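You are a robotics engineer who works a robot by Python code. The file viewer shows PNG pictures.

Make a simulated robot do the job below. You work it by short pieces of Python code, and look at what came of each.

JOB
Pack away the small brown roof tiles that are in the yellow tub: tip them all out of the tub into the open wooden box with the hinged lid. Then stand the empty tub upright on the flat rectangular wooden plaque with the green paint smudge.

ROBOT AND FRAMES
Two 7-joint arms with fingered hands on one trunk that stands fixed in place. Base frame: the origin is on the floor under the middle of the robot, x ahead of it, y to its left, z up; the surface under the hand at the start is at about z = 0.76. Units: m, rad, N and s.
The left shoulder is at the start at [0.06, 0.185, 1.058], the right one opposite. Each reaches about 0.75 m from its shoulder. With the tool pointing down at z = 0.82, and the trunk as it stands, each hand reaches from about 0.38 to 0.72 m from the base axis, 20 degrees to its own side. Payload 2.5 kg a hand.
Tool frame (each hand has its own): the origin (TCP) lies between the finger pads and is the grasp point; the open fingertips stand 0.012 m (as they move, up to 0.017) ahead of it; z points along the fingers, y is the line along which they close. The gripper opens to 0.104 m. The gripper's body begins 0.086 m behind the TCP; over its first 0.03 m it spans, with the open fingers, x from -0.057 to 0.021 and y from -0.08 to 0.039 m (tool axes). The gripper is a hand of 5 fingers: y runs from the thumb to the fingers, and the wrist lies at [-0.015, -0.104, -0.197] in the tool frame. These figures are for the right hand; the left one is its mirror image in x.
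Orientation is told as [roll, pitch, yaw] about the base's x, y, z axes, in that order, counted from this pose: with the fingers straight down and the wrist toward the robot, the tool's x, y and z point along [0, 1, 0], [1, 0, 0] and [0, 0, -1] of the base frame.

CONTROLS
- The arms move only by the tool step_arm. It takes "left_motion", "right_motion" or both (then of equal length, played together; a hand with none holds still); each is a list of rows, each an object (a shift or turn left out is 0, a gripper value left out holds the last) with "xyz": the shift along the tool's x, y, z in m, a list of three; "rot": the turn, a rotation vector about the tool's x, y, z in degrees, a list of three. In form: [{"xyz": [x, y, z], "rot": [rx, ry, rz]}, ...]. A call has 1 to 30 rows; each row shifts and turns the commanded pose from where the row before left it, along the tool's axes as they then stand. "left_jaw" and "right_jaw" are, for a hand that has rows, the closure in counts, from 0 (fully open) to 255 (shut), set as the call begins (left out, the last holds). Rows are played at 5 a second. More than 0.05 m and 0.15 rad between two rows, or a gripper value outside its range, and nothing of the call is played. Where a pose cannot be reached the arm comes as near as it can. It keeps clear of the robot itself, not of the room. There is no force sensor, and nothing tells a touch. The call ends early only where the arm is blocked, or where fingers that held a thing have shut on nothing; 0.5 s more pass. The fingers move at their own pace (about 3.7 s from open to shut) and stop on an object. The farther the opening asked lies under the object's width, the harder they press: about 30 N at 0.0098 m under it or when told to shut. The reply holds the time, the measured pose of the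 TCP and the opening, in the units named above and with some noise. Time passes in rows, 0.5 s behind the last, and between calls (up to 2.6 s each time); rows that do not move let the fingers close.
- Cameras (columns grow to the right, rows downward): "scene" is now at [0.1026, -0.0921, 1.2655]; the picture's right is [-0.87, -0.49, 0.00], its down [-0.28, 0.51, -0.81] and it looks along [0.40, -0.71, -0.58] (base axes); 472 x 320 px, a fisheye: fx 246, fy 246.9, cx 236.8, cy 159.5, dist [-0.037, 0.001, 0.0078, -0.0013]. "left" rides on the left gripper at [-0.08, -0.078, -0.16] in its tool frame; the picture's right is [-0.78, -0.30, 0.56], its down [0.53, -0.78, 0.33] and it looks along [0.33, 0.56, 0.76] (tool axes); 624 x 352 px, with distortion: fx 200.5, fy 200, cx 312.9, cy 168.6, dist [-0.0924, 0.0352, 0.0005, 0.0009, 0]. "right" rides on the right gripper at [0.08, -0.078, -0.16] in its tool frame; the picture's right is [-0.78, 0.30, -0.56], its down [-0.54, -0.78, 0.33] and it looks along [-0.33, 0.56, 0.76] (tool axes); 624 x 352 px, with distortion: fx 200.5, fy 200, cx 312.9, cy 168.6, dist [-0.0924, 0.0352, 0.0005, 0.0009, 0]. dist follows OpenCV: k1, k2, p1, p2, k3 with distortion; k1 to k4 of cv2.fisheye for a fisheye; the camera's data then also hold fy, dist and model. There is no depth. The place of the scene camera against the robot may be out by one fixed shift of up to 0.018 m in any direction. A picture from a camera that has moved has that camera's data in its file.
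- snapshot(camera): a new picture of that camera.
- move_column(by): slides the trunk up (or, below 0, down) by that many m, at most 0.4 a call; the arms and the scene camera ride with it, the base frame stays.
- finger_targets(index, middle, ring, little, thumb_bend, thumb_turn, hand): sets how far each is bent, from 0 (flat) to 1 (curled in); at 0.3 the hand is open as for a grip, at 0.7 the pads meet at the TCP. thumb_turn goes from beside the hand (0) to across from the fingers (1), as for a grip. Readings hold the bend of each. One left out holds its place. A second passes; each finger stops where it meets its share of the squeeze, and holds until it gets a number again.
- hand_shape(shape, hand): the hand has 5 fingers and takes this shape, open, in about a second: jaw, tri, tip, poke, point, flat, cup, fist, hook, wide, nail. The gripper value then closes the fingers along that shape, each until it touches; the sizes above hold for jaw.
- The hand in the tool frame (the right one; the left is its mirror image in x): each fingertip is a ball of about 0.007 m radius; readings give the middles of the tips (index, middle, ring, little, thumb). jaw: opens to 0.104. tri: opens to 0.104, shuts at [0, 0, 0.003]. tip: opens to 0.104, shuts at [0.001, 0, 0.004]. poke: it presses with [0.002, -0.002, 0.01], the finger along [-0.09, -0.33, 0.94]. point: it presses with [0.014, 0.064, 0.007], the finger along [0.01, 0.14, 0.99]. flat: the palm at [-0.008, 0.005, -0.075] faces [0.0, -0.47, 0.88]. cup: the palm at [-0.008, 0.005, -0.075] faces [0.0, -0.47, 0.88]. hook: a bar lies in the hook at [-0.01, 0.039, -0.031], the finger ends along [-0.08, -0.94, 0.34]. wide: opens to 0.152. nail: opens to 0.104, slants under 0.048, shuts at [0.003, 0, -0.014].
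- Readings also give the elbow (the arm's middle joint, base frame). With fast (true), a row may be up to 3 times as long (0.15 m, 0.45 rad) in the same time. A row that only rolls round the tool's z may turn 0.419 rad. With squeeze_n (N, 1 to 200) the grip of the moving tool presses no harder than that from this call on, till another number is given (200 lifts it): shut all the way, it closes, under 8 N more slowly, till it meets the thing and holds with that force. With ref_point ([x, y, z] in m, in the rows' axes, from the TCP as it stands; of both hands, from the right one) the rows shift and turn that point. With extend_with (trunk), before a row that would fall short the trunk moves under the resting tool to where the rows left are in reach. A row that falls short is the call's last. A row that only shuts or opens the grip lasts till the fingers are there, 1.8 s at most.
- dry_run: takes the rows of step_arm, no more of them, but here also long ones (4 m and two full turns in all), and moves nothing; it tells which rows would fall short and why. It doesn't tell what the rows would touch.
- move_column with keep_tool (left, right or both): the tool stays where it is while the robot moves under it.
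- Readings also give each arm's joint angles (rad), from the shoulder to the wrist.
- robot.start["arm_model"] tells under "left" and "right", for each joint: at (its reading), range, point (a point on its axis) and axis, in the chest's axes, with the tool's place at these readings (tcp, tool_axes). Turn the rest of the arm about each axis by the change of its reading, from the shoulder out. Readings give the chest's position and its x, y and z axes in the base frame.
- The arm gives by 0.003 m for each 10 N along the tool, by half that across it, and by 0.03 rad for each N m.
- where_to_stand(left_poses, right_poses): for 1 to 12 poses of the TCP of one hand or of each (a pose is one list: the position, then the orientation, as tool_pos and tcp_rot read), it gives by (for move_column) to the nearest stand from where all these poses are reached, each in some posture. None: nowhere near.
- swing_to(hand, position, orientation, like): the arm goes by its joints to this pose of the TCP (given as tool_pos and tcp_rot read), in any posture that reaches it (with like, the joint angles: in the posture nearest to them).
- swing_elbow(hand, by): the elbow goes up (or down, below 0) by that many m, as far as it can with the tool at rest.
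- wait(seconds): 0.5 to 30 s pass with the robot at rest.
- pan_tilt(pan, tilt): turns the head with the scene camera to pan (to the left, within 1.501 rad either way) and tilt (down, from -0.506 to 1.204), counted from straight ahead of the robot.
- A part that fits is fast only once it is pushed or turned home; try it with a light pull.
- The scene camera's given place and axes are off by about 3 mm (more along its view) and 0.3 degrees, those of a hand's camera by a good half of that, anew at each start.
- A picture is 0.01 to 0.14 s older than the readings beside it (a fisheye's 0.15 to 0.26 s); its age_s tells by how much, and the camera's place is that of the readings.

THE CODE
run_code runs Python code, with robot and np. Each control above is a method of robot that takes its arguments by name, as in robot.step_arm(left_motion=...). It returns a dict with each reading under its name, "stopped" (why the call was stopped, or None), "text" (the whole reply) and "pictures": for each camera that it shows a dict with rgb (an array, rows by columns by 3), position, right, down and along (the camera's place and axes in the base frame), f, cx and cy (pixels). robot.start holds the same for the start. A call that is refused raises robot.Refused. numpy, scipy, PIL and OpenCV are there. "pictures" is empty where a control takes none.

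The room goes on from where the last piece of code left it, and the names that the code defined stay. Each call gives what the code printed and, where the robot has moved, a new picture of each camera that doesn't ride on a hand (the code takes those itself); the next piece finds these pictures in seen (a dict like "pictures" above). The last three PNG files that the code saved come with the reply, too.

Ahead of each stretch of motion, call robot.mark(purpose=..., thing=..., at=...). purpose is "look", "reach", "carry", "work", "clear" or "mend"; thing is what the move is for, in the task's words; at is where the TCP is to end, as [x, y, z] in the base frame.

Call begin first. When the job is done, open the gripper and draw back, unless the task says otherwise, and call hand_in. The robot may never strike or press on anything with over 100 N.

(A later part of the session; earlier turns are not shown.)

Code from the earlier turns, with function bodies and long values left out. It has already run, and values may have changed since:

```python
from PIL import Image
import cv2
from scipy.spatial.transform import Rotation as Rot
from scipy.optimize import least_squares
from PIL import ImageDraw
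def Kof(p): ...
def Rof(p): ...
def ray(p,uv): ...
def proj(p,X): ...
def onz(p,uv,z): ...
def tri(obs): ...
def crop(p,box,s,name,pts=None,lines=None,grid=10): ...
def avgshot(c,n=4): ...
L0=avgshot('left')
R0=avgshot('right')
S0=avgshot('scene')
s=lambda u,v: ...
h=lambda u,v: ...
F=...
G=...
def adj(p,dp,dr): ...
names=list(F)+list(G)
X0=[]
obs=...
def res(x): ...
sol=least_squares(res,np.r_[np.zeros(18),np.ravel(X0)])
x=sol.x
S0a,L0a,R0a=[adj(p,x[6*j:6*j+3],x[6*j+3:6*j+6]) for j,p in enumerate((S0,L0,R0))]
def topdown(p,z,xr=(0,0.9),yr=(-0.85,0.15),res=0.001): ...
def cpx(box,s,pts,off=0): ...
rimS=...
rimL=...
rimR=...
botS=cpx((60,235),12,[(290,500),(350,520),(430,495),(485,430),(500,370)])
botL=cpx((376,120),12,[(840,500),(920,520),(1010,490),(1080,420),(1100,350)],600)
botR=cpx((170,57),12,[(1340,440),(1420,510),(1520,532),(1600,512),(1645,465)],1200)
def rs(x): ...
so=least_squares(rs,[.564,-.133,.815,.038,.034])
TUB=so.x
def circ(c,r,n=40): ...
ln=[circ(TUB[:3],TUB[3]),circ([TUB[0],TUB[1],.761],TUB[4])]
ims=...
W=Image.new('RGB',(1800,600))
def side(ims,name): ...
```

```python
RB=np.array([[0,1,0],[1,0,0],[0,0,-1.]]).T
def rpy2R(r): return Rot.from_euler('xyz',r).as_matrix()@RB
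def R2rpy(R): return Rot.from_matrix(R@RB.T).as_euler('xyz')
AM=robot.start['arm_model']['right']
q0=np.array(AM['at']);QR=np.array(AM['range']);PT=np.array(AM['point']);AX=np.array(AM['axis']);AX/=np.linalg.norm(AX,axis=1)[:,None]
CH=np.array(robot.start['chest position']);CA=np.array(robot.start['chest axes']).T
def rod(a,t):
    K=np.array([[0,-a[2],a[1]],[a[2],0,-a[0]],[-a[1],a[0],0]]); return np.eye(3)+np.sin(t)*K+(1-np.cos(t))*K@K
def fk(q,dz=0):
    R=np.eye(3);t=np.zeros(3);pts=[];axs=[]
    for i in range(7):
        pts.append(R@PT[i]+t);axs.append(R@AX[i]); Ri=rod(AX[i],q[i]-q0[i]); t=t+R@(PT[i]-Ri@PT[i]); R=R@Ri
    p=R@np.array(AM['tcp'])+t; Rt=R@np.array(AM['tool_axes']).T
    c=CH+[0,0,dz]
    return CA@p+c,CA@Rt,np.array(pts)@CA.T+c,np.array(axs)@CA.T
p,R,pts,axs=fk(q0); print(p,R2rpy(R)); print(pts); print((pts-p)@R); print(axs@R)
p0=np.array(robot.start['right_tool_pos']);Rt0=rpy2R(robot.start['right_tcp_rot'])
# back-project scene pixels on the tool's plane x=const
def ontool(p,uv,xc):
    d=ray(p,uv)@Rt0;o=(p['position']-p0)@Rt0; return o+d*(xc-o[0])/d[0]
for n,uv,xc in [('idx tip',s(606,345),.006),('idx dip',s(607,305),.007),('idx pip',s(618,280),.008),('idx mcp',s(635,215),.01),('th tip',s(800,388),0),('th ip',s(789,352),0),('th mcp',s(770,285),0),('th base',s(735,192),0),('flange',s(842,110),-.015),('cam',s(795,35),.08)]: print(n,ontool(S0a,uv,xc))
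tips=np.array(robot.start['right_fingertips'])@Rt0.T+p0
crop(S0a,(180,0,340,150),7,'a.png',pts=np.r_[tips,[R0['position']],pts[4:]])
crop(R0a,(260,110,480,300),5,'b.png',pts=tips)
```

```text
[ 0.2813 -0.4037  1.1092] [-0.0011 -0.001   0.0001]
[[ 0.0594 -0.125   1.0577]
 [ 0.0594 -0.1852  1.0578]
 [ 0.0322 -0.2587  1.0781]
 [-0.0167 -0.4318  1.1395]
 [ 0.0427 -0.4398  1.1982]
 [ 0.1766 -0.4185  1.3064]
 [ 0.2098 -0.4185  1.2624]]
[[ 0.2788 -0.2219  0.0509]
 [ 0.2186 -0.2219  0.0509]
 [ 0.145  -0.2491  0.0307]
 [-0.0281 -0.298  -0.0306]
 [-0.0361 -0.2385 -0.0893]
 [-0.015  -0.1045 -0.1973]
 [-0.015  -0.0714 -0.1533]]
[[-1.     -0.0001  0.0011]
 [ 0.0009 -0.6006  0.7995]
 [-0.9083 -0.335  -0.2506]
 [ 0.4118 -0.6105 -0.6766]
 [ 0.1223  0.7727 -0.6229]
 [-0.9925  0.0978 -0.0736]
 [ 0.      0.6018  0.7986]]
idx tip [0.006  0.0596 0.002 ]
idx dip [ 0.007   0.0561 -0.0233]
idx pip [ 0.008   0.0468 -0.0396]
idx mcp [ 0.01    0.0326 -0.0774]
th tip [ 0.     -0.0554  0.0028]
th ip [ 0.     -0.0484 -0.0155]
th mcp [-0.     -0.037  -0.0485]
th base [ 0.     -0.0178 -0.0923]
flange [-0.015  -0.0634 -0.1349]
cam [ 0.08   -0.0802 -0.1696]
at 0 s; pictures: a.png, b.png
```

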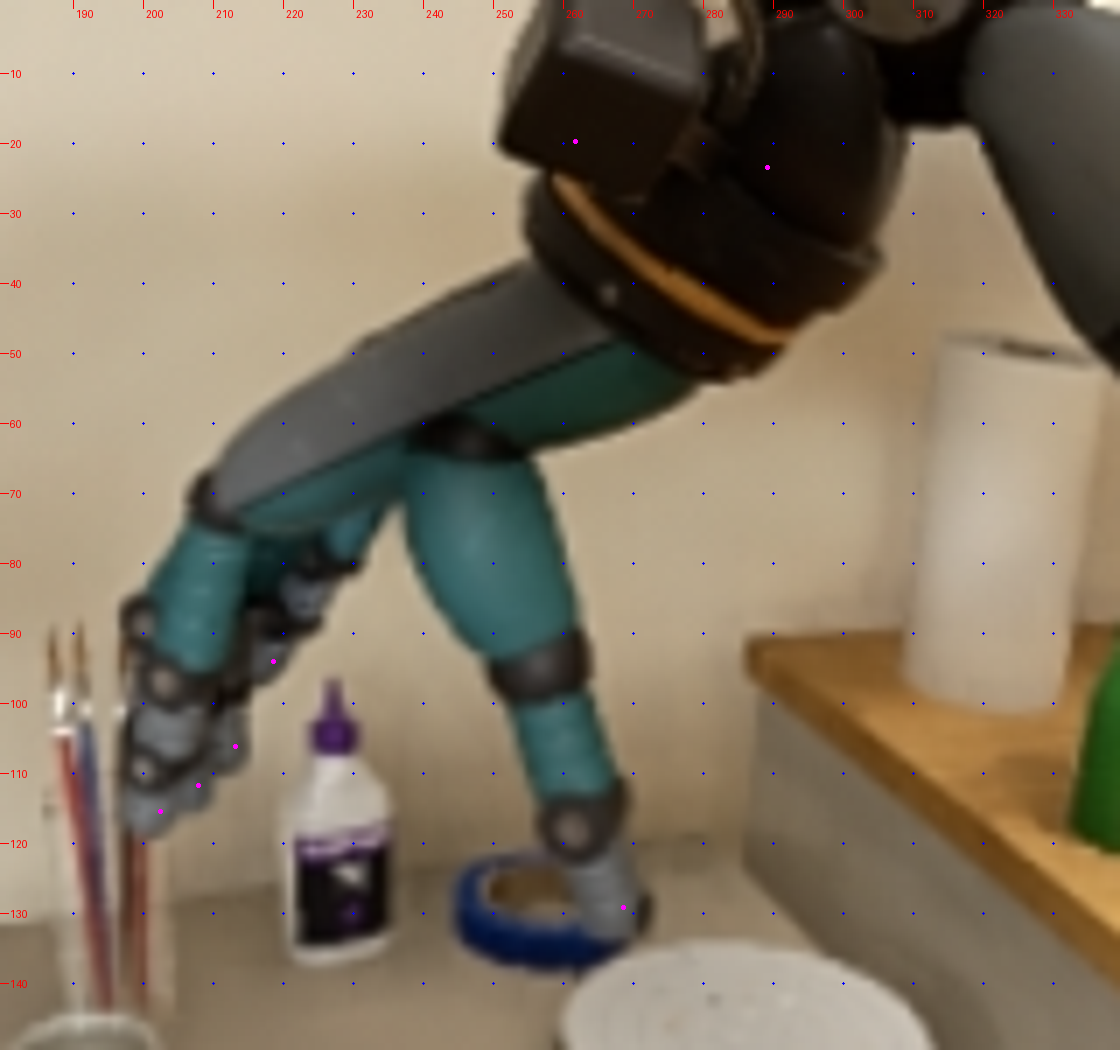

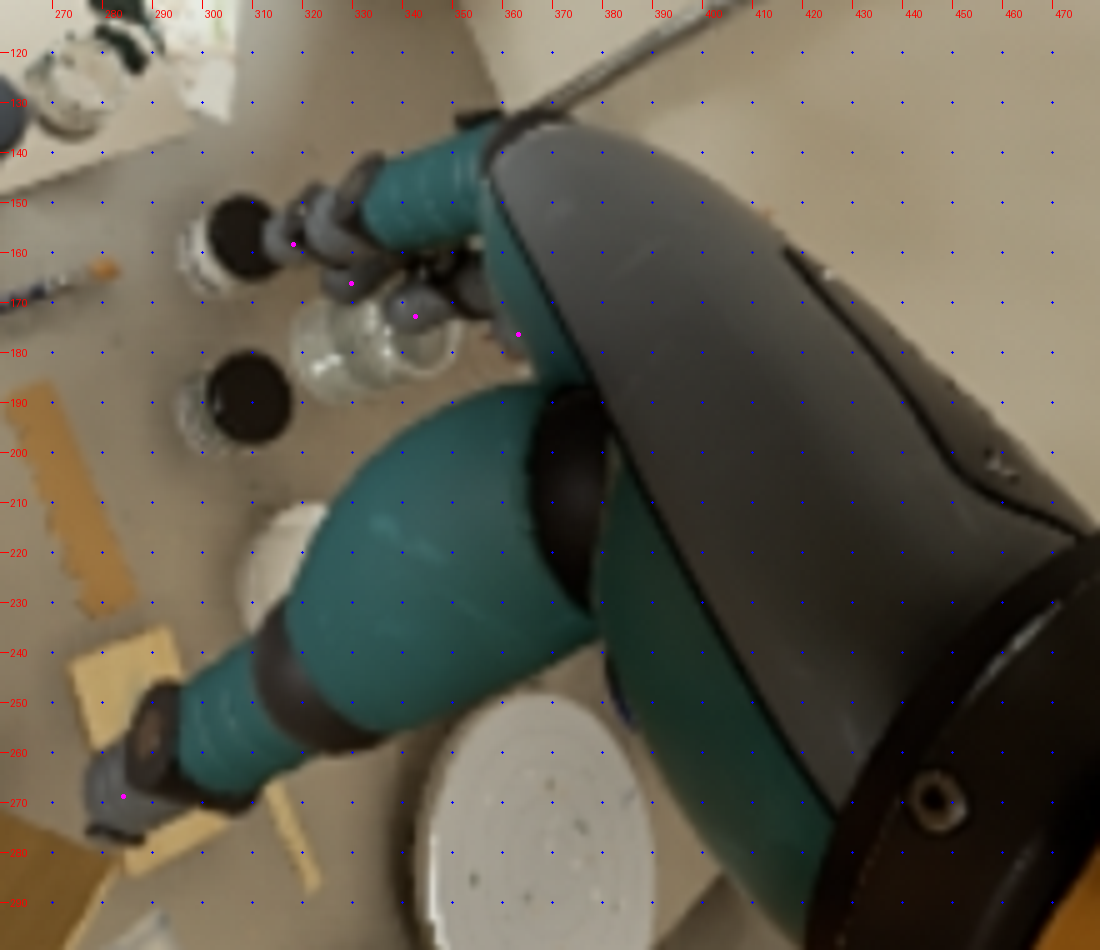

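```python
D=np.radians
def Rz(a): return rod(np.array([0,0,1.]),D(a))
def Ry(a): return rod(np.array([0,1.,0]),D(a))
def Rx(a): return rod(np.array([1.,0,0]),D(a))
H=0.0515;RT=0.040;RBo=0.0346
SIDE=np.array([[0,0,1],[0,-1,0],[1,0,0.]]).T
def grip(th=35,ro=7,hh=0.033,fw=0.008):
    # tool pose in tub frame (origin: bottom centre, x forward, z up)
    return np.array([fw,0,hh]),Rx(-ro)@Ry(th)@SIDE
def seg(a,b,r0,r1,n): return [np.r_[np.array(a)+(np.array(b)-a)*t,r0+(r1-r0)*t] for t in np.linspace(0,1,n)]
def handmodel(w):
    e=(0.104-w)/2;S=[]
    for tip,pip,mcp in [((.006,.059,.003),(.008,.055,-.03),(.012,.033,-.075)),((-.011,.059,.004),(-.009,.065,-.03),(-.008,.036,-.072)),((-.028,.06,0),(-.028,.057,-.035),(-.028,.03,-.075)),((-.043,.057,-.018),(-.045,.045,-.048),(-.047,.024,-.08))]:
        tip=np.array(tip)-[0,e,0];pip=np.array(pip)-[0,e*.5,0]
        S+=seg(tip,pip,.0075,.009,5)+seg(pip,mcp,.009,.011,5)+seg(mcp,(mcp[0]*.7-.004,-.045,-.112),.012,.018,6)
    S+=seg((0,-.06+e,.002),(0,-.037+e*.5,-.0485),.008,.012,6)+seg((0,-.037+e*.5,-.0485),(0,-.018,-.092),.014,.017,4)
    S+=seg((-.015,-.063,-.14),(-.015,-.1045,-.197),.042,.045,3)+[np.array([.085,-.086,-.171,.032])]
    return np.array(S)
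def tubpts():
    P=np.r_[circ([0,0,0],RBo,24),circ([0,0,H],RT,24),circ([0,0,H/2],(RT+RBo)/2,24)]; return np.c_[P,np.zeros(len(P))]
BC=np.array([.1875,-.441,.789]);BU=np.array([.974,-.227,0]);BU/=np.linalg.norm(BU);BV=np.cross([0,0,1],BU)
def sdbox(P,c,R,hs):
    q=np.abs((P-c)@R)-hs; return np.linalg.norm(np.maximum(q,0),axis=1)+np.minimum(q.max(1),0)
def sdcyl(P,x,y,r,top):
    a=np.hypot(P[:,0]-x,P[:,1]-y)-r;b=P[:,2]-top; return np.hypot(np.maximum(a,0),np.maximum(b,0))+np.minimum(np.maximum(a,b),0)
lb=BC-BV*.048+[0,0,.002];lt=np.array([.172,-.511,.878]);lw=(lt-lb);lw-=BU*(lw@BU);LL=np.linalg.norm(lw);lw/=LL
tn=np.array([np.cos(D(-43.4)),np.sin(D(-43.4)),0])
CY={'blacklid':(.344,-.291,.03,.774),'jar1':(.538,-.331,.028,.81),'jar2':(.61,-.365,.028,.81),'jar3':(.572,-.505,.03,.81),'jar4':(.478,-.543,.03,.81),'glass':(.565,-.61,.04,.865),'bowl':(.405,-.63,.05,.795),'turntable':(.30,-.83,.1,.81),'sponge':(.17,-.765,.06,.795),'house':(.79,-.215,.085,.93),'brushes':(.65,-.75,.06,1.02)}
def env(P):
    d={'table':sdbox(P,np.array([.16,-.39,.46])+tn*.4,Rz(-43.4),np.array([.4,2,.3])),'box':sdbox(P,BC-[0,0,.0145],np.c_[BU,BV,[0,0,1]],np.array([.06,.043,.0145])),'lid':sdbox(P,lb+lw*LL/2,np.c_[BU,lw,np.cross(BU,lw)],np.array([.061,LL/2,.003]))}
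    for k,v in CY.items(): d[k]=sdcyl(P,*v)
    return d
def clear(S,p=np.zeros(3),R=np.eye(3),skip=()):
    P=S[:,:3]@R.T+p; e=env(P); return min(((v-S[:,3]).min(),k,int((v-S[:,3]).argmin())) for k,v in e.items() if k not in skip)
def armspheres(pts): return np.array(seg(pts[2],pts[3],.05,.05,4)+seg(pts[3],pts[5],.048,.04,7))
QM=QR.mean(1);QH=(QR[:,1]-QR[:,0])/2
def ik(p,R,q,dz=0,it=30,k0=0.05):
    q=q.copy()
    for i in range(it):
        pp,RR,pts,axs=fk(q,dz); e=np.r_[p-pp,0.3*Rot.from_matrix(R@RR.T).as_rotvec()]
        J=np.r_[np.cross(axs,pp-pts).T,0.3*axs.T]; Ji=J.T@np.linalg.inv(J@J.T+1e-4*np.eye(6))
        dq=Ji@e
        if i<3: u=(q-QM)/QH; dq+=(np.eye(7)-Ji@J)@(-k0*(u**5)*4)
        m=np.abs(dq).max()
        if m>.3:dq*=.3/m
        q=np.clip(q+dq,QR[:,0]+.02,QR[:,1]-.02)
        if i>=3 and np.linalg.norm(e)<2e-4:break
    return q,np.linalg.norm(e)
def pourpose(phi,psi,al,lip):
    # phi: pour direction in the tub frame (+ = finger side); psi: in the world
    Rt=Rz(psi)@Ry(al)@Rz(phi); l=Rz(-phi)@[RT,0,H]
    return np.array(lip)-Rt@l,Rt
def tool(pt,Rt,g): return pt+Rt@g[0],Rt@g[1]
g=grip();HM=handmodel(.078);TP=tubpts()
print('lid',LL,lw)
for yaw in range(-60,-150,-10):
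    p,R=tool(np.array([.293,-.572,.769]),Rz(yaw),g); q,e=ik(p,R,q0,it=100)
    print('place',yaw,clear(handmodel(.095),p,R,('table',)),round(e,4),q)
for yaw in range(-30,75,15):
    p,R=tool(np.array([.568,-.134,.761]),Rz(yaw),g); q,e=ik(p,R,q0,it=100)
    print('grasp',yaw,clear(handmodel(.104),p,R),round(e,4),q,fk(q)[2][3])
for phi in (-90,-60,-45,-30,0,30,45,60,90):
    row=[]
    for psi in range(-180,180,20):
        u=Rz(psi)@[1,0,0]; c=1
        for al in range(60,141,10):
            lip=BC-u*.022+[0,0,.012+max(0,H*np.cos(D(al)))]
            pt,Rt=pourpose(phi,psi,al,lip);p,R=tool(pt,Rt,g)
            c=min(c,clear(HM,p,R)[0],clear(TP,pt,Rt,('box',))[0])
        row.append(int(c*1000))
    print('%4d'%phi,' '.join('%4d'%v for v in row))
print('    ',' '.join('%4d'%v for v in range(-180,180,20)))
```

```text
lid 0.09016801364493666 [-0.0596 -0.2559  0.9649]
place -60 (np.float64(-0.011293694693943918), 'lid', 58) 0.0971 [ 0.1478  1.3439 -0.6073  1.8096  0.3034 -1.9654  2.982 ]
place -70 (np.float64(-0.004966661817583973), 'lid', 56) 0.0522 [ 0.1031  1.0039 -0.2268  1.6566 -0.0748 -1.9871  2.961 ]
place -80 (np.float64(0.0029248597927840608), 'lid', 54) 0.0718 [ 0.243   0.7753 -0.0814  1.4793 -0.3972 -1.9871  2.7733]
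place -90 (np.float64(0.007757877286065017), 'lid', 52) 0.0293 [ 0.4233  0.4946  0.2209  1.256  -0.8951 -1.9871  2.5915]
place -100 (np.float64(0.011608902689143231), 'lid', 36) 0.1063 [-1.1319  2.4959  0.0002  1.0652  1.9815 -1.5394 -2.6584]
place -110 (np.float64(0.0113900486350222), 'lid', 20) 0.1498 [-1.1319  2.4975  0.      0.8328  2.1442 -1.6632 -2.7444]
place -120 (np.float64(0.011259597928009764), 'lid', 20) 0.199 [-1.1319  2.4792  0.0003  0.5784  2.2843 -1.8142 -2.8227]
place -130 (np.float64(0.017051907758122847), 'jar4', 74) 0.0993 [ 1.2281  0.6509 -1.2765  0.0549  0.6257 -1.929  -2.9478]
place -140 (np.float64(0.011147201320448198), 'glass', 76) 0.1401 [ 1.2669  0.6839 -1.1892  0.0549  0.5848 -1.9191 -2.8758]
grasp -30 (np.float64(0.00873298510216531), 'table', 48) 0.0001 [ 0.983  -0.2801 -0.8343  0.537  -0.5726 -1.8797  2.9097] [ 0.2793 -0.0963  0.9274]
grasp -15 (np.float64(0.00873298510216531), 'table', 48) 0.0001 [ 0.835  -0.0065 -1.0163  1.1022 -0.4932 -1.9056  2.7338] [ 0.2665 -0.1664  0.8845]
grasp 0 (np.float64(0.00873298510216531), 'table', 48) 0.0001 [ 0.775   0.2062 -1.0926  1.4265 -0.4261 -1.7895  2.638 ] [ 0.2534 -0.2231  0.8729]
grasp 15 (np.float64(0.00873298510216531), 'table', 48) 0.0001 [ 0.7228  0.3988 -1.1016  1.645  -0.3682 -1.5791  2.5511] [ 0.2353 -0.2736  0.872 ]
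grasp 30 (np.float64(0.00873298510216531), 'table', 48) 0.0 [ 0.6838  0.581  -1.0809  1.7693 -0.2849 -1.2907  2.4684] [ 0.2154 -0.3186  0.8813]
grasp 45 (np.float64(0.00873298510216531), 'table', 48) 0.0 [ 0.6422  0.7269 -1.0152  1.7953 -0.1667 -0.935   2.3358] [ 0.1954 -0.3519  0.8935]
grasp 60 (np.float64(0.00873298510216531), 'table', 48) 0.0 [ 0.6045  0.8061 -0.9105  1.721   0.1063 -0.5598  2.0152] [ 0.1822 -0.369   0.9016]
 -90 -132 -138 -138 -138 -138 -138 -129 -123 -112  -91  -58  -17  -16  -13  -43  -88 -106 -106
 -60 -102 -102 -102 -102 -102 -102 -102 -102  -91  -67  -22   -2   -2   -9  -10  -17  -43  -82
 -45  -80  -80  -80  -80  -80  -80  -80  -80  -80  -60  -16   -8   -9   -8  -10  -11  -19  -62
 -30  -58  -58  -58  -58  -58  -58  -58  -58  -58  -58  -22   -9  -10   -8  -10  -11  -11  -37
   0  -17  -18  -18  -18  -17  -18  -17  -17  -17  -17  -20  -11  -11  -10  -11  -11  -11   -4
  30    9    3  -19  -18  -16  -16  -19  -15  -13  -12  -12  -11  -10  -10   -9  -10  -10    3
  45    2    2   -4  -16  -17  -16  -18  -19  -15  -14  -12  -11  -12  -10  -10  -10  -10    2
  60   -2   -3   -2  -12  -19  -18  -18  -18  -16  -16  -14  -13  -11  -10   -6   -4   -4   -1
  90  -16  -20  -20  -20  -20  -20  -18  -18  -19  -17  -20  -20  -20  -20  -20  -16  -16  -15
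     -180 -160 -140 -120 -100  -80  -60  -40  -20    0   20   40   60   80  100  120  140  160
at 0 s; pictures: none, as the robot has not moved
```

```python
pz,Rzz,ptz,axz=fk(np.zeros(7)); print(pz,Rzz,ptz-ptz[1],axz,sep='\n')
import inspect
r=robot.dry_run(right_motion=[{"xyz":[0.1,0.1,0.1],"rot":[0,0,0]}]); print(r)
```

```text
[ 0.0241 -0.1704  0.3124]
[[-0.      0.7986 -0.6018]
 [ 1.     -0.0001 -0.0001]
 [-0.0001 -0.6018 -0.7986]]
[[-0.0001  0.0602 -0.    ]
 [ 0.      0.      0.    ]
 [-0.      0.     -0.081 ]
 [ 0.02   -0.     -0.2699]
 [-0.     -0.0001 -0.3515]
 [-0.     -0.0001 -0.5249]
 [-0.0001 -0.0001 -0.58  ]]
[[ 0.     -1.      0.    ]
 [-1.      0.     -0.    ]
 [ 0.     -0.0001 -1.    ]
 [ 0.     -1.      0.    ]
 [-0.     -0.0001 -1.    ]
 [-0.     -1.      0.0001]
 [ 0.     -0.0001 -1.    ]]
{'stopped': None, 'text': 'every row is in reach\nright fingertips at the last pose, as now bent (base frame): [[0.441, -0.299, 1.006], [0.442, -0.316, 1.005], [0.442, -0.333, 1.009], [0.44, -0.348, 1.028], [0.324, -0.305, 1.007]]', 'every row is in reach': '', 'right fingertips at the last pose, as now bent (base frame)': [[0.441, -0.299, 1.006], [0.442, -0.316, 1.005], [0.442, -0.333, 1.009], [0.44, -0.348, 1.028], [0.324, -0.305, 1.007]], 'pictures': {}}
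at 0 s; pictures: scene
```

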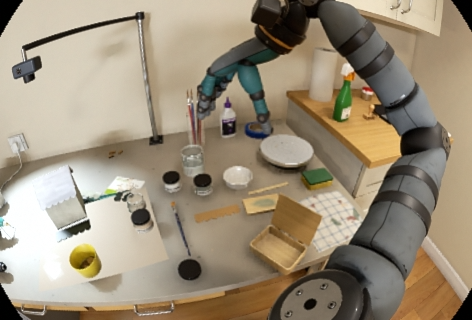

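```python
import warnings;warnings.filterwarnings('ignore')
SH=ptz[1].copy()+[.003,-.002,0];E0=np.array([.02,0,-.27]);F0=np.array([-.02,0,-.255]);WT=np.array([-.015,-.1045,-.1973])
SW=np.linspace(-np.pi,np.pi,72,endpoint=False)
wrap=lambda a:(a+np.pi)%(2*np.pi)-np.pi
def aik(p,R,dz=0,sw=SW):
    S=SH+[0,0,dz];Wp=p+R@WT;w=Wp-S;d=np.linalg.norm(w);a,b=np.linalg.norm(E0),np.linalg.norm(F0)
    c=(d*d-a*a-b*b)/(2*a*b)
    if abs(c)>1: return None
    q4=np.arccos(c)+np.arctan2(.02,.27)+np.arctan2(.02,.255)
    R4=rod(np.array([0,-1.,0]),q4);w0=E0+R4@F0
    n0=w0/d;e0=E0-n0*(E0@n0);e0/=np.linalg.norm(e0);B0=np.c_[n0,e0,np.cross(n0,e0)]
    n=w/d;u=np.array([0,0,-1.])+n*n[2];u/=np.linalg.norm(u);v=np.cross(u,n)
    e=np.cos(sw)[:,None]*u+np.sin(sw)[:,None]*v
    B=np.stack([np.tile(n,(len(sw),1)),e,np.cross(n,e)],2);Rs=B@B0.T
    qs=-Rot.from_matrix(Rs).as_euler('YXZ')
    Rw=np.transpose(Rs@R4,(0,2,1))@R@Rzz.T;qw=-Rot.from_matrix(Rw).as_euler('ZYZ')
    qs2=wrap(np.c_[qs[:,0]+np.pi,np.pi-qs[:,1],qs[:,2]+np.pi]);qw2=wrap(np.c_[qw[:,0]+np.pi,-qw[:,1],qw[:,2]+np.pi])
    Q=np.concatenate([np.c_[x,np.full(len(sw),q4),y] for x in (qs,qs2) for y in (qw,qw2)])
    El=np.tile(Rs@E0+S,(4,1));m=np.minimum(Q-QR[:,0],QR[:,1]-Q).min(1)
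    return Q,El,m,Wp
def armclear(El,Wp,dz=0):
    S=SH+[0,0,dz];c=np.full(len(El),1.)
    for P,r in [(El,.05),(.5*El+.5*S,.05),(.75*El+.25*Wp,.045),(.5*El+.5*Wp,.042),(.25*El+.75*Wp,.04)]:
        c=np.minimum(c,np.min(list(env(P).values()),0)-r)
        c=np.minimum(c,sdbox(P,np.array([0.0,0,.6+dz]),np.eye(3),np.array([.10,.10,.55]))-r)
    return c
def best(p,R,dz=0,cl=.015):
    o=aik(p,R,dz)
    if o is None: return -9,None,None
    Q,El,m,Wp=o;m=np.where(np.tile(armclear(El[:len(SW)],Wp,dz),4)>cl,m,-5);i=m.argmax();return m[i],Q[i],El[i]
o=aik(p0,Rt0);i=np.abs(o[0]-q0).sum(1).argmin();print(o[0][i],q0,o[1][i])
HO=handmodel(.092)
for th in (30,40,50,60,75,90,110,130,145):
    g=grip(th,7 if th<60 else 0);print('theta',th)
    for yaw in range(-180,180,15):
        p,R=tool(np.array([.293,-.572,.769]),Rz(yaw),g);c=clear(HO,p,R,('table',))
        ms=[best(p,R,dz) for dz in (-.1,0,.1,.2)]
        if c[0]>0.0 and max(m[0] for m in ms)>0: print('  ',yaw,round(c[0],3),c[1],[round(m[0],2) for m in ms],ms[1][1])
```

```text
69), np.float64(0.84), np.float64(1.13)] [-0.4562  0.7875  1.0606  1.7005  0.9728 -1.3204  0.2748]
   60 0.015 bowl [np.float64(0.71), np.float64(0.66), np.float64(0.82), np.float64(0.96)] [-0.4399  0.8481  1.0768  1.5441  1.1803 -1.3496 -0.068 ]
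   75 0.012 bowl [np.float64(0.62), np.float64(0.65), np.float64(0.89), np.float64(0.67)] [ 0.8646  1.9148 -1.4881  1.3532 -0.4212  0.6568  2.3175]
   90 0.012 bowl [np.float64(0.69), np.float64(0.76), np.float64(0.87), -9] [ 0.9724  1.8042 -1.5132  1.1282 -0.4407  0.9512  2.0909]
   105 0.011 bowl [np.float64(0.66), np.float64(0.8), np.float64(0.49), -9] [-0.1765  1.7535 -0.6879  0.8579 -0.0437  1.2038  1.6929]
   120 0.017 bowl [np.float64(0.35), np.float64(0.43), -9, -9] [ 1.4431  1.4328 -1.9828  0.469  -0.4363  1.5655  1.5974]
theta 90
   -90 0.015 lid [np.float64(0.32), np.float64(0.43), -9, -9] [ 1.6612  0.574   2.1378  0.6797  0.4436  1.5658 -1.0502]
   -75 0.018 lid [np.float64(0.55), np.float64(0.64), np.float64(0.63), -9] [ 1.6175  0.3841  1.9194  0.9515  0.6542  1.3659 -1.3939]
   -60 0.021 lid [np.float64(0.66), np.float64(0.65), np.float64(0.69), np.float64(0.33)] [ 1.603   0.251   1.8518  1.1753  0.763   1.1553 -1.701 ]
   -45 0.027 lid [np.float64(0.58), np.float64(0.59), np.float64(0.61), np.float64(0.75)] [ 1.7252  0.1946  1.9721  1.3692  0.6606  0.8526 -1.9099]
   -30 0.031 lid [np.float64(0.55), np.float64(0.62), np.float64(0.63), np.float64(0.81)] [-0.4861  1.9455 -0.1252  1.5354  1.3981 -1.334   2.2493]
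   -15 0.032 lid [np.float64(0.54), np.float64(0.68), np.float64(0.74), np.float64(0.86)] [-0.1784  1.884  -0.3684  1.6713  1.2128 -1.2655  2.1018]
   0 0.029 lid [np.float64(0.61), np.float64(0.74), np.float64(0.67), np.float64(0.99)] [ 0.4387  1.8034 -0.8655  1.7719  1.0194 -1.2352  1.8676]
   15 0.026 lid [np.float64(0.64), np.float64(0.68), np.float64(0.84), np.float64(1.11)] [ 1.4684  1.8331 -1.7114  1.8315  0.8679 -1.2245  1.5089]
   30 0.019 bowl [np.float64(0.63), np.float64(0.65), np.float64(0.82), np.float64(1.06)] [ 1.2905  1.9114 -1.6024  1.8458  0.9322 -0.9719  1.2747]
   45 0.014 bowl [np.float64(0.68), np.float64(0.69), np.float64(0.81), np.float64(1.09)] [ 1.7317  0.3026  1.8767  1.8136 -0.9376 -1.106  -1.5922]
   60 0.016 bowl [np.float64(0.76), np.float64(0.7), np.float64(0.83), np.float64(0.93)] [ 1.729   0.3994  1.8634  1.7375 -0.9839 -1.279  -1.8036]
   75 0.013 bowl [np.float64(0.72), np.float64(0.65), np.float64(0.8), np.float64(1.1)] [-0.4971  0.8881  1.0373  1.6225  1.1452 -1.3347 -0.2958]
   90 0.013 bowl [np.float64(0.64), np.float64(0.63), np.float64(0.84), np.float64(0.91)] [1.9081 0.6424 1.9352 1.4743 1.8027 1.3774 0.9572]
   105 0.019 bowl [np.float64(0.67), np.float64(0.7), np.float64(0.91), np.float64(0.63)] [ 1.0759  1.8685 -1.5287  1.2973 -0.6483  0.8669  1.9118]
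   120 0.027 bowl [np.float64(0.69), np.float64(0.8), np.float64(0.85), -9] [ 1.2314  1.7642 -1.6018  1.0926 -0.6628  1.136   1.6626]
   135 0.036 bowl [np.float64(0.55), np.float64(0.71), np.float64(0.52), -9] [-0.4045  1.8117 -0.5323  0.854  -0.0299  1.2978  1.1481]
   150 0.047 lid [np.float64(0.28), np.float64(0.38), -9, -9] [ 1.576   1.4429 -2.0258  0.5455 -0.5958  1.6298  1.1007]
theta 110
   -180 0.01 lid [np.float64(0.13), np.float64(0.25), -9, -9] [ 1.6096  1.3937 -2.3164  0.4202 -0.3362  1.7594  0.3638]
   -60 0.041 bowl [np.float64(0.17), np.float64(0.2), -9, -9] [ 1.4701  0.7248  2.0844  0.2359 -2.6114 -1.7707  1.5488]
   -45 0.052 bowl [np.float64(0.52), np.float64(0.61), np.float64(0.34), -9] [ 1.5756  0.4397  1.9405  0.7804  0.5624  1.3979 -1.924 ]
   -30 0.062 bowl [np.float64(0.66), np.float64(0.67), np.float64(0.72), -9] [ 1.5783  0.2688  1.8642  1.0713  0.673   1.1368 -2.2207]
   -15 0.051 bowl [np.float64(0.57), np.float64(0.58), np.float64(0.62), np.float64(0.61)] [ 1.0429  0.1806  1.1642  1.3084 -1.4973 -1.4278  0.3907]
   0 0.038 bowl [np.float64(0.54), np.float64(0.55), np.float64(0.62), np.float64(0.83)] [ 0.89    0.1447  1.0624  1.5097 -1.2242 -1.4297  0.0976]
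   15 0.027 bowl [np.float64(0.55), np.float64(0.68), np.float64(0.73), np.float64(0.92)] [-0.3392  1.8842 -0.2119  1.6768  1.1112 -1.2741  1.5623]
   30 0.019 bowl [np.float64(0.63), np.float64(0.71), np.float64(0.86), np.float64(1.03)] [ 0.5729  1.737  -0.9477  1.8055  0.8684 -1.2881  1.2979]
   45 0.015 bowl [np.float64(0.6), np.float64(0.62), np.float64(0.79), np.float64(1.11)] [ 1.5032  1.8189 -1.7641  1.8891  0.7543 -1.1973  0.9855]
   60 0.016 bowl [np.float64(0.57), np.float64(0.59), np.float64(0.76), np.float64(1.07)] [-0.4815  0.8772  0.821   1.9211  0.5619 -1.3993  0.1642]
   75 0.017 bowl [np.float64(0.59), np.float64(0.61), np.float64(0.78), np.float64(1.1)] [ 1.792   0.2865  1.9356  1.8988 -0.8428 -1.1413 -2.3493]
   90 0.014 lid [np.float64(0.67), np.float64(0.68), np.float64(0.84), np.float64(0.88)] [-0.4506  0.7594  1.0218  1.8242  0.9456 -1.3233 -0.6113]
   105 0.012 lid [np.float64(0.69), np.float64(0.66), np.float64(0.81), np.float64(1.1)] [-0.4642  0.7921  1.0756  1.7031  1.176  -1.3507 -0.9557]
   120 0.013 lid [np.float64(0.59), np.float64(0.62), np.float64(0.81), np.float64(0.97)] [-0.5283  0.8822  1.0882  1.5426  1.4214 -1.379  -1.2722]
   135 0.015 lid [np.float64(0.61), np.float64(0.65), np.float64(0.88), np.float64(0.68)] [ 1.0105  1.9182 -1.5522  1.3473 -0.4345  0.8695  1.1312]
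   150 0.016 lid [np.float64(0.64), np.float64(0.76), np.float64(0.86), -9] [ 1.1455  1.8052 -1.6032  1.1172 -0.4964  1.1742  0.9362]
   165 0.015 lid [np.float64(0.46), np.float64(0.6), np.float64(0.47), -9] [-0.3012  1.7827 -0.6439  0.8392 -0.0031  1.4051  0.4859]
theta 130
   -180 0.005 lid [np.float64(0.33), np.float64(0.41), -9, -9] [-0.2034  1.6313 -0.6821  0.6573  0.0391  1.5965  0.0303]
   -15 0.033 glass [np.float64(0.57), np.float64(0.63), -9, -9] [ 1.484   0.3291  1.9114  0.782   0.4532  1.2981 -2.3754]
   0 0.029 bowl [np.float64(0.56), np.float64(0.57), np.float64(0.63), -9] [ 0.9874  0.1719  1.0806  1.1586 -1.6251 -1.4153  0.2094]
   15 0.021 bowl [np.float64(0.53), np.float64(0.54), np.float64(0.61), np.float64(0.7)] [ 0.7206  0.1639  0.8441  1.4462 -1.2234 -1.4678 -0.0609]
   30 0.016 bowl [np.float64(0.5), np.float64(0.54), np.float64(0.63), np.float64(0.78)] [ 0.531   0.166   0.7708  1.6819 -0.9324 -1.4646 -0.2833]
   45 0.014 bowl [np.float64(0.57), np.float64(0.64), np.float64(0.69), np.float64(0.86)] [-0.3609  1.8526 -0.2429  1.8694  0.7495 -1.3192  1.2637]
   60 0.016 bowl [np.float64(0.44), np.float64(0.51), np.float64(0.72), np.float64(0.97)] [ 0.3173  0.1329  0.8984  2.0014 -0.3728 -1.3887 -0.8054]
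   75 0.019 bowl [np.float64(0.38), np.float64(0.45), np.float64(0.66), np.float64(1.02)] [ 0.4023  0.0668  1.1163  2.0667 -0.1101 -1.3998 -1.2649]
   90 0.011 lid [np.float64(0.39), np.float64(0.46), np.float64(0.67), np.float64(1.03)] [ 1.3267  0.0911  1.8155  2.0574 -0.3357 -1.4559 -2.5274]
theta 145
   -180 0.002 lid [np.float64(0.38), np.float64(0.36), -9, -9] [ 0.7659  1.5878 -1.8321  0.6376  0.3569  1.6441 -0.2628]
   0 0.003 jar4 [np.float64(0.58), np.float64(0.62), -9, -9] [ 1.1525  0.2167  1.3585  0.8036 -2.1706 -1.3869  0.3891]
   15 0.014 bowl [np.float64(0.5), np.float64(0.55), np.float64(0.62), -9] [ 0.745   0.1661  0.8055  1.2279 -1.465  -1.4539  0.0102]
   30 0.012 bowl [np.float64(0.4), np.float64(0.57), np.float64(0.63), np.float64(0.68)] [ 0.4909  0.1714  0.6476  1.5421 -1.138  -1.442  -0.2049]
   45 0.013 bowl [np.float64(0.48), np.float64(0.6), np.float64(0.69), np.float64(0.8)] [ 0.2746  0.195   0.6026  1.7934 -0.85   -1.3942 -0.3725]
   60 0.016 bowl [np.float64(0.41), np.float64(0.53), np.float64(0.79), np.float64(0.93)] [ 0.1508  0.1308  0.7093  1.9845 -0.5878 -1.2417 -0.6366]
   75 0.021 bowl [np.float64(0.28), np.float64(0.41), np.float64(0.68), np.float64(0.95)] [ 0.1258  0.0341  0.9086  2.1041 -0.2202 -1.1174 -1.0607]
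   90 0.014 lid [np.float64(0.24), np.float64(0.38), np.float64(0.65), np.float64(1.03)] [ 0.1712  0.0004  1.1431  2.1375  0.2154 -1.1759 -1.5413]
at 0 s; pictures: none, as the robot has not moved
```

```python
for th in (30,40,50,60):
    g=grip(th,7);print('theta',th)
    for yaw in range(-120,130,15):
        p,R=tool(np.array([.293,-.572,.769]),Rz(yaw),g);c=clear(HO,p,R,('table',))
        ms=[best(p,R,dz) for dz in (-.1,0,.1,.2)]
        if c[0]>0.0 and max(m[0] for m in ms)>0: print('  ',yaw,'%.3f'%c[0],c[1],' '.join('%.2f'%m[0] for m in ms),None if ms[1][1] is None else ms[1][1].round(1))
out=[]
for th in (30,40,50,60,120,130,140):
  g=grip(th,7 if th<70 else 0)
  for phi in range(-180,180,15):
    ph=phi if th<90 else wrap(D(phi+180))*180/np.pi
    if abs(ph)>91: continue
    for psi in range(-180,180,15):
        u=Rz(psi)@[1,0,0]; c=1;ps=[]
        for al in (135,115,95,70):
            lip=BC-u*.022+[0,0,.018+max(0,H*np.cos(D(al)))]
            pt,Rt=pourpose(phi,psi,al,lip);p,R=tool(pt,Rt,g);ps.append((p,R))
            c=min(c,clear(HM,p,R)[0],clear(TP,pt,Rt,('box',))[0])
            if c<.003:break
        if c<.003: continue
        ms=[min(best(p,R,dz)[0] for p,R in ps) for dz in (0,.1,.2)]
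        if max(ms)>.1: out.append((th,phi,psi,c,*ms))
for o in out: print('%d %d %d c%.3f  %.2f %.2f %.2f'%o)
```

```text
theta 30
   -120 0.012 lid 0.18 -9.00 -9.00 -9.00 None
   -105 0.012 lid 0.49 0.56 -9.00 -9.00 [ 1.3  0.2  2.   0.9  0.2  1.4 -0. ]
   -90 0.009 lid 0.37 0.44 0.52 -9.00 [ 0.6  0.1  0.8  1.3 -1.6 -1.6  2.5]
   30 0.018 lid 0.68 0.74 0.94 -9.00 [ 0.2  1.8 -1.6  1.5 -1.5 -1.  -1.7]
   45 0.016 bowl 0.70 0.82 0.60 -9.00 [ 0.2  1.7 -1.6  1.1  1.3  1.2  1.8]
   60 0.013 bowl 0.72 0.60 -9.00 -9.00 [-0.5  1.5 -0.6  0.6  0.7  1.4  2.1]
theta 40
   -120 0.012 lid 0.16 -9.00 -9.00 -9.00 None
   -105 0.012 lid 0.54 0.59 -9.00 -9.00 [ 1.4  0.2  2.   0.9  0.3  1.4 -0.2]
   -90 0.009 lid 0.42 0.46 0.53 -9.00 [ 0.8  0.1  1.   1.3 -1.7 -1.5  2.3]
   30 0.007 lid 0.56 0.63 0.67 0.68 [ 0.2  1.9 -1.6  1.6 -1.5 -0.8 -1.8]
   45 0.017 bowl 0.68 0.78 0.93 -9.00 [-0.4  0.7  1.2  1.3  1.6 -1.2 -0.1]
   60 0.014 bowl 0.61 0.82 0.12 -9.00 [ 0.3  1.7 -1.6  0.9  0.8  1.2  1.9]
   75 0.011 bowl 0.52 -9.00 -9.00 -9.00 None
theta 50
   -120 0.012 lid 0.08 -9.00 -9.00 -9.00 None
   -105 0.012 lid 0.54 0.55 -9.00 -9.00 [ 1.4  0.3  1.9  0.8  0.4  1.5 -0.4]
   -90 0.010 lid 0.47 0.48 0.56 -9.00 [ 1.6  0.1  2.1  1.2  0.2  1.  -0.4]
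   -75 0.002 lid 0.39 0.46 0.50 0.65 [ 0.6  0.1  0.9  1.5  1.8  1.5 -1.2]
   45 0.018 bowl 0.58 0.64 0.95 0.56 [-0.5  0.7  1.2  1.5  1.5 -1.1 -0. ]
   60 0.015 bowl 0.57 0.74 0.79 -9.00 [ 0.4  1.8 -1.5  1.2  0.8  0.9  1.8]
   75 0.011 bowl 0.71 0.72 -9.00 -9.00 [ 0.7  1.6 -1.7  0.8  0.4  1.3  1.9]
theta 60
   -105 0.013 lid 0.43 0.48 -9.00 -9.00 [ 1.5  0.4  2.1  0.7  0.4  1.5 -0.5]
   -90 0.011 lid 0.54 0.56 0.63 -9.00 [ 1.5  0.2  2.   1.1  0.4  1.2 -0.7]
   -75 0.005 lid 0.46 0.46 0.52 0.59 [ 0.8  0.1  1.   1.4 -1.6 -1.5  1.8]
   45 0.018 bowl 0.65 0.70 0.89 0.91 [-0.5  0.7  1.2  1.6  1.2 -1.2  0.1]
   60 0.015 bowl 0.58 0.70 0.94 0.46 [-0.4  0.8  1.2  1.4  1.4 -1.3 -0.3]
   75 0.011 bowl 0.61 0.77 0.69 -9.00 [ 0.7  1.8 -1.6  1.1  0.3  1.   1.9]
   90 0.008 bowl 0.60 0.60 -9.00 -9.00 [ 0.1  1.6 -0.9  0.6  0.1  1.4  1.9]
30 15 -180 c0.010  0.44 0.53 0.62
30 15 165 c0.004  0.39 0.51 0.65
30 30 -180 c0.012  0.31 0.42 0.67
30 30 -165 c0.016  0.39 0.49 0.69
30 30 165 c0.010  0.16 0.33 0.61
30 45 -180 c0.010  0.08 0.22 0.49
30 45 -165 c0.010  0.16 0.27 0.53
30 45 -150 c0.010  0.19 0.25 0.47
30 45 165 c0.010  -0.04 0.16 0.46
30 60 -180 c0.005  -0.09 0.09 0.40
30 60 -165 c0.005  -0.04 0.12 0.41
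30 60 -150 c0.005  -0.03 0.08 0.35
30 60 -135 c0.005  -0.07 0.04 0.31
30 60 150 c0.005  -0.21 0.06 0.43
30 60 165 c0.005  -0.18 0.08 0.41
40 15 -180 c0.009  0.39 0.41 0.54
40 15 165 c0.004  0.44 0.46 0.57
40 30 -180 c0.012  0.36 0.48 0.54
40 30 -165 c0.012  0.43 0.48 0.52
40 30 165 c0.010  0.22 0.39 0.44
40 45 -180 c0.009  0.14 0.28 0.42
40 45 -165 c0.009  0.23 0.33 0.51
40 45 -150 c0.009  0.24 0.30 0.52
40 45 165 c0.009  0.02 0.21 0.49
40 60 -180 c0.003  -0.04 0.13 0.45
40 60 -165 c0.003  0.04 0.16 0.41
40 60 -150 c0.003  0.03 0.13 0.38
40 60 -135 c0.003  0.03 0.12 0.38
40 60 150 c0.004  -0.20 0.10 0.42
40 60 165 c0.004  -0.13 0.10 0.42
50 15 165 c0.004  0.46 0.51 0.53
50 30 165 c0.009  0.29 0.37 0.55
140 -150 150 c0.005  -0.03 0.25 0.43
140 -150 165 c0.006  -0.14 0.13 0.47
140 -135 -180 c0.005  -0.18 0.18 0.46
140 -135 150 c0.006  0.04 0.35 0.31
140 -135 165 c0.010  -0.10 0.24 0.39
140 -120 -180 c0.006  -0.05 0.31 0.20
140 -120 -165 c0.004  -0.02 0.21 -9.00
140 -120 165 c0.003  0.00 0.35 -9.00
at 0 s; pictures: none, as the robot has not moved
```

```python
from scipy.spatial.transform import Slerp
def interp(keys,ds=.03,da=.12):
    out=[]
    for (pa,Ra),(pb,Rb) in zip(keys[:-1],keys[1:]):
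        rv=Rot.from_matrix(Rb@Ra.T).as_rotvec();n=max(1,int(np.ceil(max(np.linalg.norm(pb-pa)/ds,np.linalg.norm(rv)/da))))
        out+=[(pa+(pb-pa)*t,Rot.from_rotvec(rv*t).as_matrix()@Ra) for t in np.arange(1,n+1)/n]
    return out
def rows(start,poses):
    p,R=start;o=[]
    for pb,Rb in poses:
        o.append({'xyz':[float(v) for v in R.T@(pb-p)],'rot':[float(v) for v in Rot.from_matrix(R.T@Rb).as_rotvec(degrees=True)]});p,R=pb,Rb
    return o
def dp(poses,qs,dz=0,mm=.05,verbose=True):
    Qp=np.array([qs]);cost=np.zeros(1);hist=[]
    for k,(p,R) in enumerate(poses):
        o=aik(p,R,dz)
        if o is None:
            if verbose:print('out of reach',k)
            return None
        Q,El,m,Wp=o;ok=(m>mm)&(np.tile(armclear(El[:len(SW)],Wp,dz),4)>.01);Q,El,m=Q[ok],El[ok],m[ok]
        if not len(Q):
            if verbose:print('no sol',k)
            return None
        d=Q[:,None]-Qp[None];C=(d**2).sum(2)+1e3*(np.abs(d).max(2)>.6)+cost[None];j=C.argmin(1);cost=C.min(1)+np.maximum(0,.5-m)**2
        hist.append((Q,El,m,j));Qp=Q
    i=cost.argmin();tot=cost[i];path=[]
    for Q,El,m,j in hist[::-1]: path.append((Q[i],El[i],m[i]));i=j[i]
    return tot,path[::-1]
g=grip(35,7)
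T0=np.array([.568,-.134,.761]);PL=np.array([.292,-.573,.769])
def pourkeys(phi,psi,yaw0,als=(0,25,50,75,95,115,135)):
    ks=[]
    for al in als:
        ps=psi+(yaw0-phi-psi)*max(0,1-al/90);u=Rz(psi)@[1,0,0]
        lip=BC-u*.022+[0,0,.015+max(0,H*np.cos(D(al)))+.03*max(0,1-al/90)]
        ks.append(pourpose(phi,ps,al,lip))
    return ks
for gy in (0,):
  for dz in (0,.1):
    tk=[(T0+[-.05,0,.08],Rz(gy)),(T0,Rz(gy)),(T0+[-.02,-.02,.08],Rz(gy))]+pourkeys(25,-180,-95)
    tk+=pourkeys(25,-180,-95)[-2::-1]+[(PL+[0,.03,.1],Rz(-97)),(PL,Rz(-97))]
    keys=[(p0,Rt0)]+[tool(a,b,g) for a,b in tk]
    P=interp(keys);o=dp(P,q0,dz)
    if o:
        print(gy,dz,o[0])
        for k in range(0,len(P),4): print(k,P[k][0].round(2),o[1][k][0].round(2),o[1][k][1].round(2),round(o[1][k][2],2),'%.3f %s %d'%clear(HM,*P[k]))
print(robot.dry_run(right_motion=rows(keys[0],keys[1:]))['text'])
```

```text
no sol 5
no sol 3
right hand would fall short: row 1, 2, 3, 4, 5, 6, 7, 8, 9, 10, 11, 12, 13, 14, 15, 16, 17, 18 (row 1: joint 4 at its end (1 is at the shoulder); short by 0.237 m and 0.96 rad; another posture of the arm reaches the last pose; with extend_with the robot looks for a place from which the rows are in reach)
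right fingertips at the last pose, as now bent (base frame): [[0.232, -0.579, 0.813], [0.231, -0.57, 0.798], [0.231, -0.557, 0.787], [0.236, -0.533, 0.785], [0.348, -0.589, 0.794]]
at 0 s; pictures: scene
```

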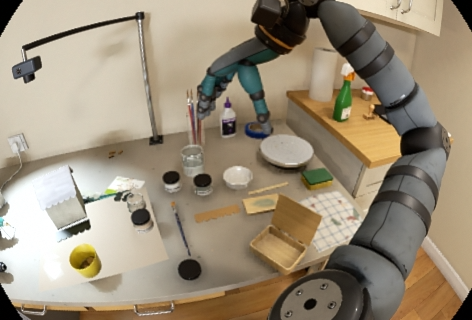

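```python
def arc(a,b,n,dz=0):
    (pa,Ra),(pb,Rb)=a,b;S=SH+[0,0,dz];wa=pa+Ra@WT-S;wb=pb+Rb@WT-S;rv=Rot.from_matrix(Rb@Ra.T).as_rotvec();o=[]
    for t in np.arange(1,n+1)/n:
        w=wa+(wb-wa)*t;w*=(np.linalg.norm(wa)*(1-t)+np.linalg.norm(wb)*t)/np.linalg.norm(w);R=Rot.from_rotvec(rv*t).as_matrix()@Ra;o.append((S+w-R@WT,R))
    return o
for gy in (0,):
  for dz in (0,.1):
    tk=[(T0+[-.05,0,.08],Rz(gy)),(T0,Rz(gy)),(T0+[-.02,-.02,.08],Rz(gy))]+pourkeys(25,-180,-95)
    tk+=pourkeys(25,-180,-95)[-2::-1]+[(PL+[0,.03,.1],Rz(-97)),(PL,Rz(-97))]
    kk=[tool(a,b,g) for a,b in tk]
    keys=[(p0,Rt0)]+arc((p0,Rt0),kk[0],4)+kk[1:]
    P=interp(keys);o=dp(P,q0,dz)
    if o:
        print(gy,dz,o[0])
        for k in range(0,len(P),4): print(k,P[k][0].round(2),o[1][k][0].round(2),o[1][k][1].round(2),round(o[1][k][2],2),'%.3f %s %d'%clear(HM,*P[k]))
print(robot.dry_run(right_motion=rows(keys[0],keys[1:]))['text'])
```

```text
no sol 37
0 0.1 1032.5501922295823
0 [ 0.31 -0.4   1.11] [ 1.16  2.08 -0.74  2.08  1.86 -1.19  0.24] [-0.04 -0.43  1.22] 0.43 0.253 lid 64
4 [ 0.43 -0.37  1.11] [ 1.25  1.62 -0.78  2.05  1.34 -1.28  0.87] [ 0.07 -0.46  1.17] 0.47 0.298 jar1 16
8 [ 0.51 -0.31  1.07] [ 0.84  1.12 -0.41  2.05  0.76 -1.51  1.2 ] [ 0.17 -0.43  1.09] 0.47 0.228 house 0
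12 [ 0.57 -0.25  1.02] [ 0.8   0.71 -0.56  1.93  0.22 -1.57  1.48] [ 0.23 -0.36  1.02] 0.44 0.142 house 0
16 [ 0.59 -0.16  0.93] [ 0.57  0.24 -0.61  1.73 -0.47 -1.53  1.82] [ 0.22 -0.24  0.94] 0.48 0.091 house 0
20 [ 0.53 -0.13  0.87] [ 0.3  -0.03 -0.63  1.62 -1.   -1.57  2.32] [ 0.16 -0.17  0.9 ] 0.37 0.087 table 48
24 [ 0.58 -0.13  0.79] [ 1.32 -0.05 -2.46  1.07 -2.41  1.48  0.43] [ 0.32 -0.16  1.08] 0.11 0.007 table 48
28 [ 0.53 -0.17  0.87] [ 1.56  0.15 -2.35  1.57 -2.34  1.76  0.52] [ 0.33 -0.21  1.14] 0.22 0.087 table 48
32 [ 0.44 -0.25  0.87] [ 1.61  0.17 -2.43  1.66 -1.88  1.87  0.89] [ 0.33 -0.22  1.15] 0.13 0.072 blacklid 48
36 [ 0.35 -0.32  0.87] [ 1.61  0.38 -2.46  1.74 -1.6   1.88  1.15] [ 0.32 -0.27  1.15] 0.11 0.075 blacklid 48
40 [ 0.25 -0.4   0.87] [ 1.62  0.73 -2.48  1.77 -1.48  1.86  1.27] [ 0.27 -0.36  1.15] 0.08 0.057 box 32
44 [ 0.23 -0.42  0.87] [ 1.71  1.07 -2.36  1.78 -1.46  1.82  1.16] [ 0.2  -0.42  1.16] 0.18 0.055 box 32
48 [ 0.24 -0.42  0.87] [ 1.19  1.41 -1.52  1.79 -1.52  1.85  1.06] [ 0.12 -0.45  1.14] 0.15 0.056 box 16
52 [ 0.24 -0.43  0.86] [ 0.58  1.7  -0.98  1.82 -1.3   1.43  0.92] [ 0.06 -0.46  1.18] 0.58 0.048 box 16
56 [ 0.24 -0.44  0.85] [ 0.57  1.97 -1.28  1.9  -0.93  0.84  0.62] [ 0.02 -0.44  1.23] 0.59 0.031 box 0
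60 [ 0.23 -0.44  0.84] [ 1.07  2.13 -1.89  1.98 -0.71  0.52  0.21] [-0.05 -0.43  1.21] 0.43 0.017 box 0
64 [ 0.21 -0.44  0.84] [ 1.46  2.33 -2.36  1.85 -0.07  0.66 -0.83] [-0.11 -0.39  1.16] 0.2 0.014 lid 64
68 [ 0.21 -0.44  0.84] [ 1.46  2.33 -2.36  1.85 -0.07  0.66 -0.83] [-0.11 -0.39  1.16] 0.2 0.014 lid 64
72 [ 0.23 -0.44  0.84] [ 1.07  2.13 -1.89  1.98 -0.71  0.52  0.21] [-0.05 -0.43  1.21] 0.43 0.017 box 0
76 [ 0.24 -0.44  0.85] [ 0.57  1.97 -1.28  1.9  -0.93  0.84  0.62] [ 0.02 -0.44  1.23] 0.59 0.031 box 0
80 [ 0.24 -0.43  0.86] [ 0.58  1.7  -0.98  1.82 -1.3   1.43  0.92] [ 0.06 -0.46  1.18] 0.58 0.048 box 16
84 [ 0.24 -0.42  0.87] [ 1.19  1.41 -1.52  1.79 -1.52  1.85  1.06] [ 0.12 -0.45  1.14] 0.15 0.056 box 16
88 [ 0.23 -0.42  0.87] [ 1.71  1.07 -2.36  1.78 -1.46  1.82  1.16] [ 0.2  -0.42  1.16] 0.18 0.055 box 32
92 [ 0.24 -0.44  0.87] [ 1.64  0.88 -2.48  1.7  -1.52  1.89  1.17] [ 0.24 -0.39  1.15] 0.08 0.057 box 48
96 [ 0.28 -0.53  0.9 ] [ 1.64  0.97 -2.42  1.35 -1.71  1.93  0.76] [ 0.23 -0.4   1.15] 0.07 0.005 lid 16
100 [ 0.29 -0.57  0.83] [ 1.26  0.83 -2.23  0.84 -1.79  1.76  0.53] [ 0.24 -0.38  1.09] 0.25 0.007 lid 36
right hand would fall short: row 3, 4, 5, 6, 7, 8, 9, 10, 11, 12, 13, 14, 15, 16, 17, 18, 19, 20, 21 (row 3: joint 1, 2 at its end (1 is at the shoulder); short by 0.017 m and 0.052 rad; another posture of the arm reaches the last pose; with extend_with the robot looks for a place from which the rows are in reach)
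right fingertips at the last pose, as now bent (base frame): [[0.232, -0.579, 0.813], [0.231, -0.57, 0.798], [0.231, -0.557, 0.787], [0.236, -0.533, 0.785], [0.348, -0.589, 0.794]]
at 0 s; pictures: scene
```

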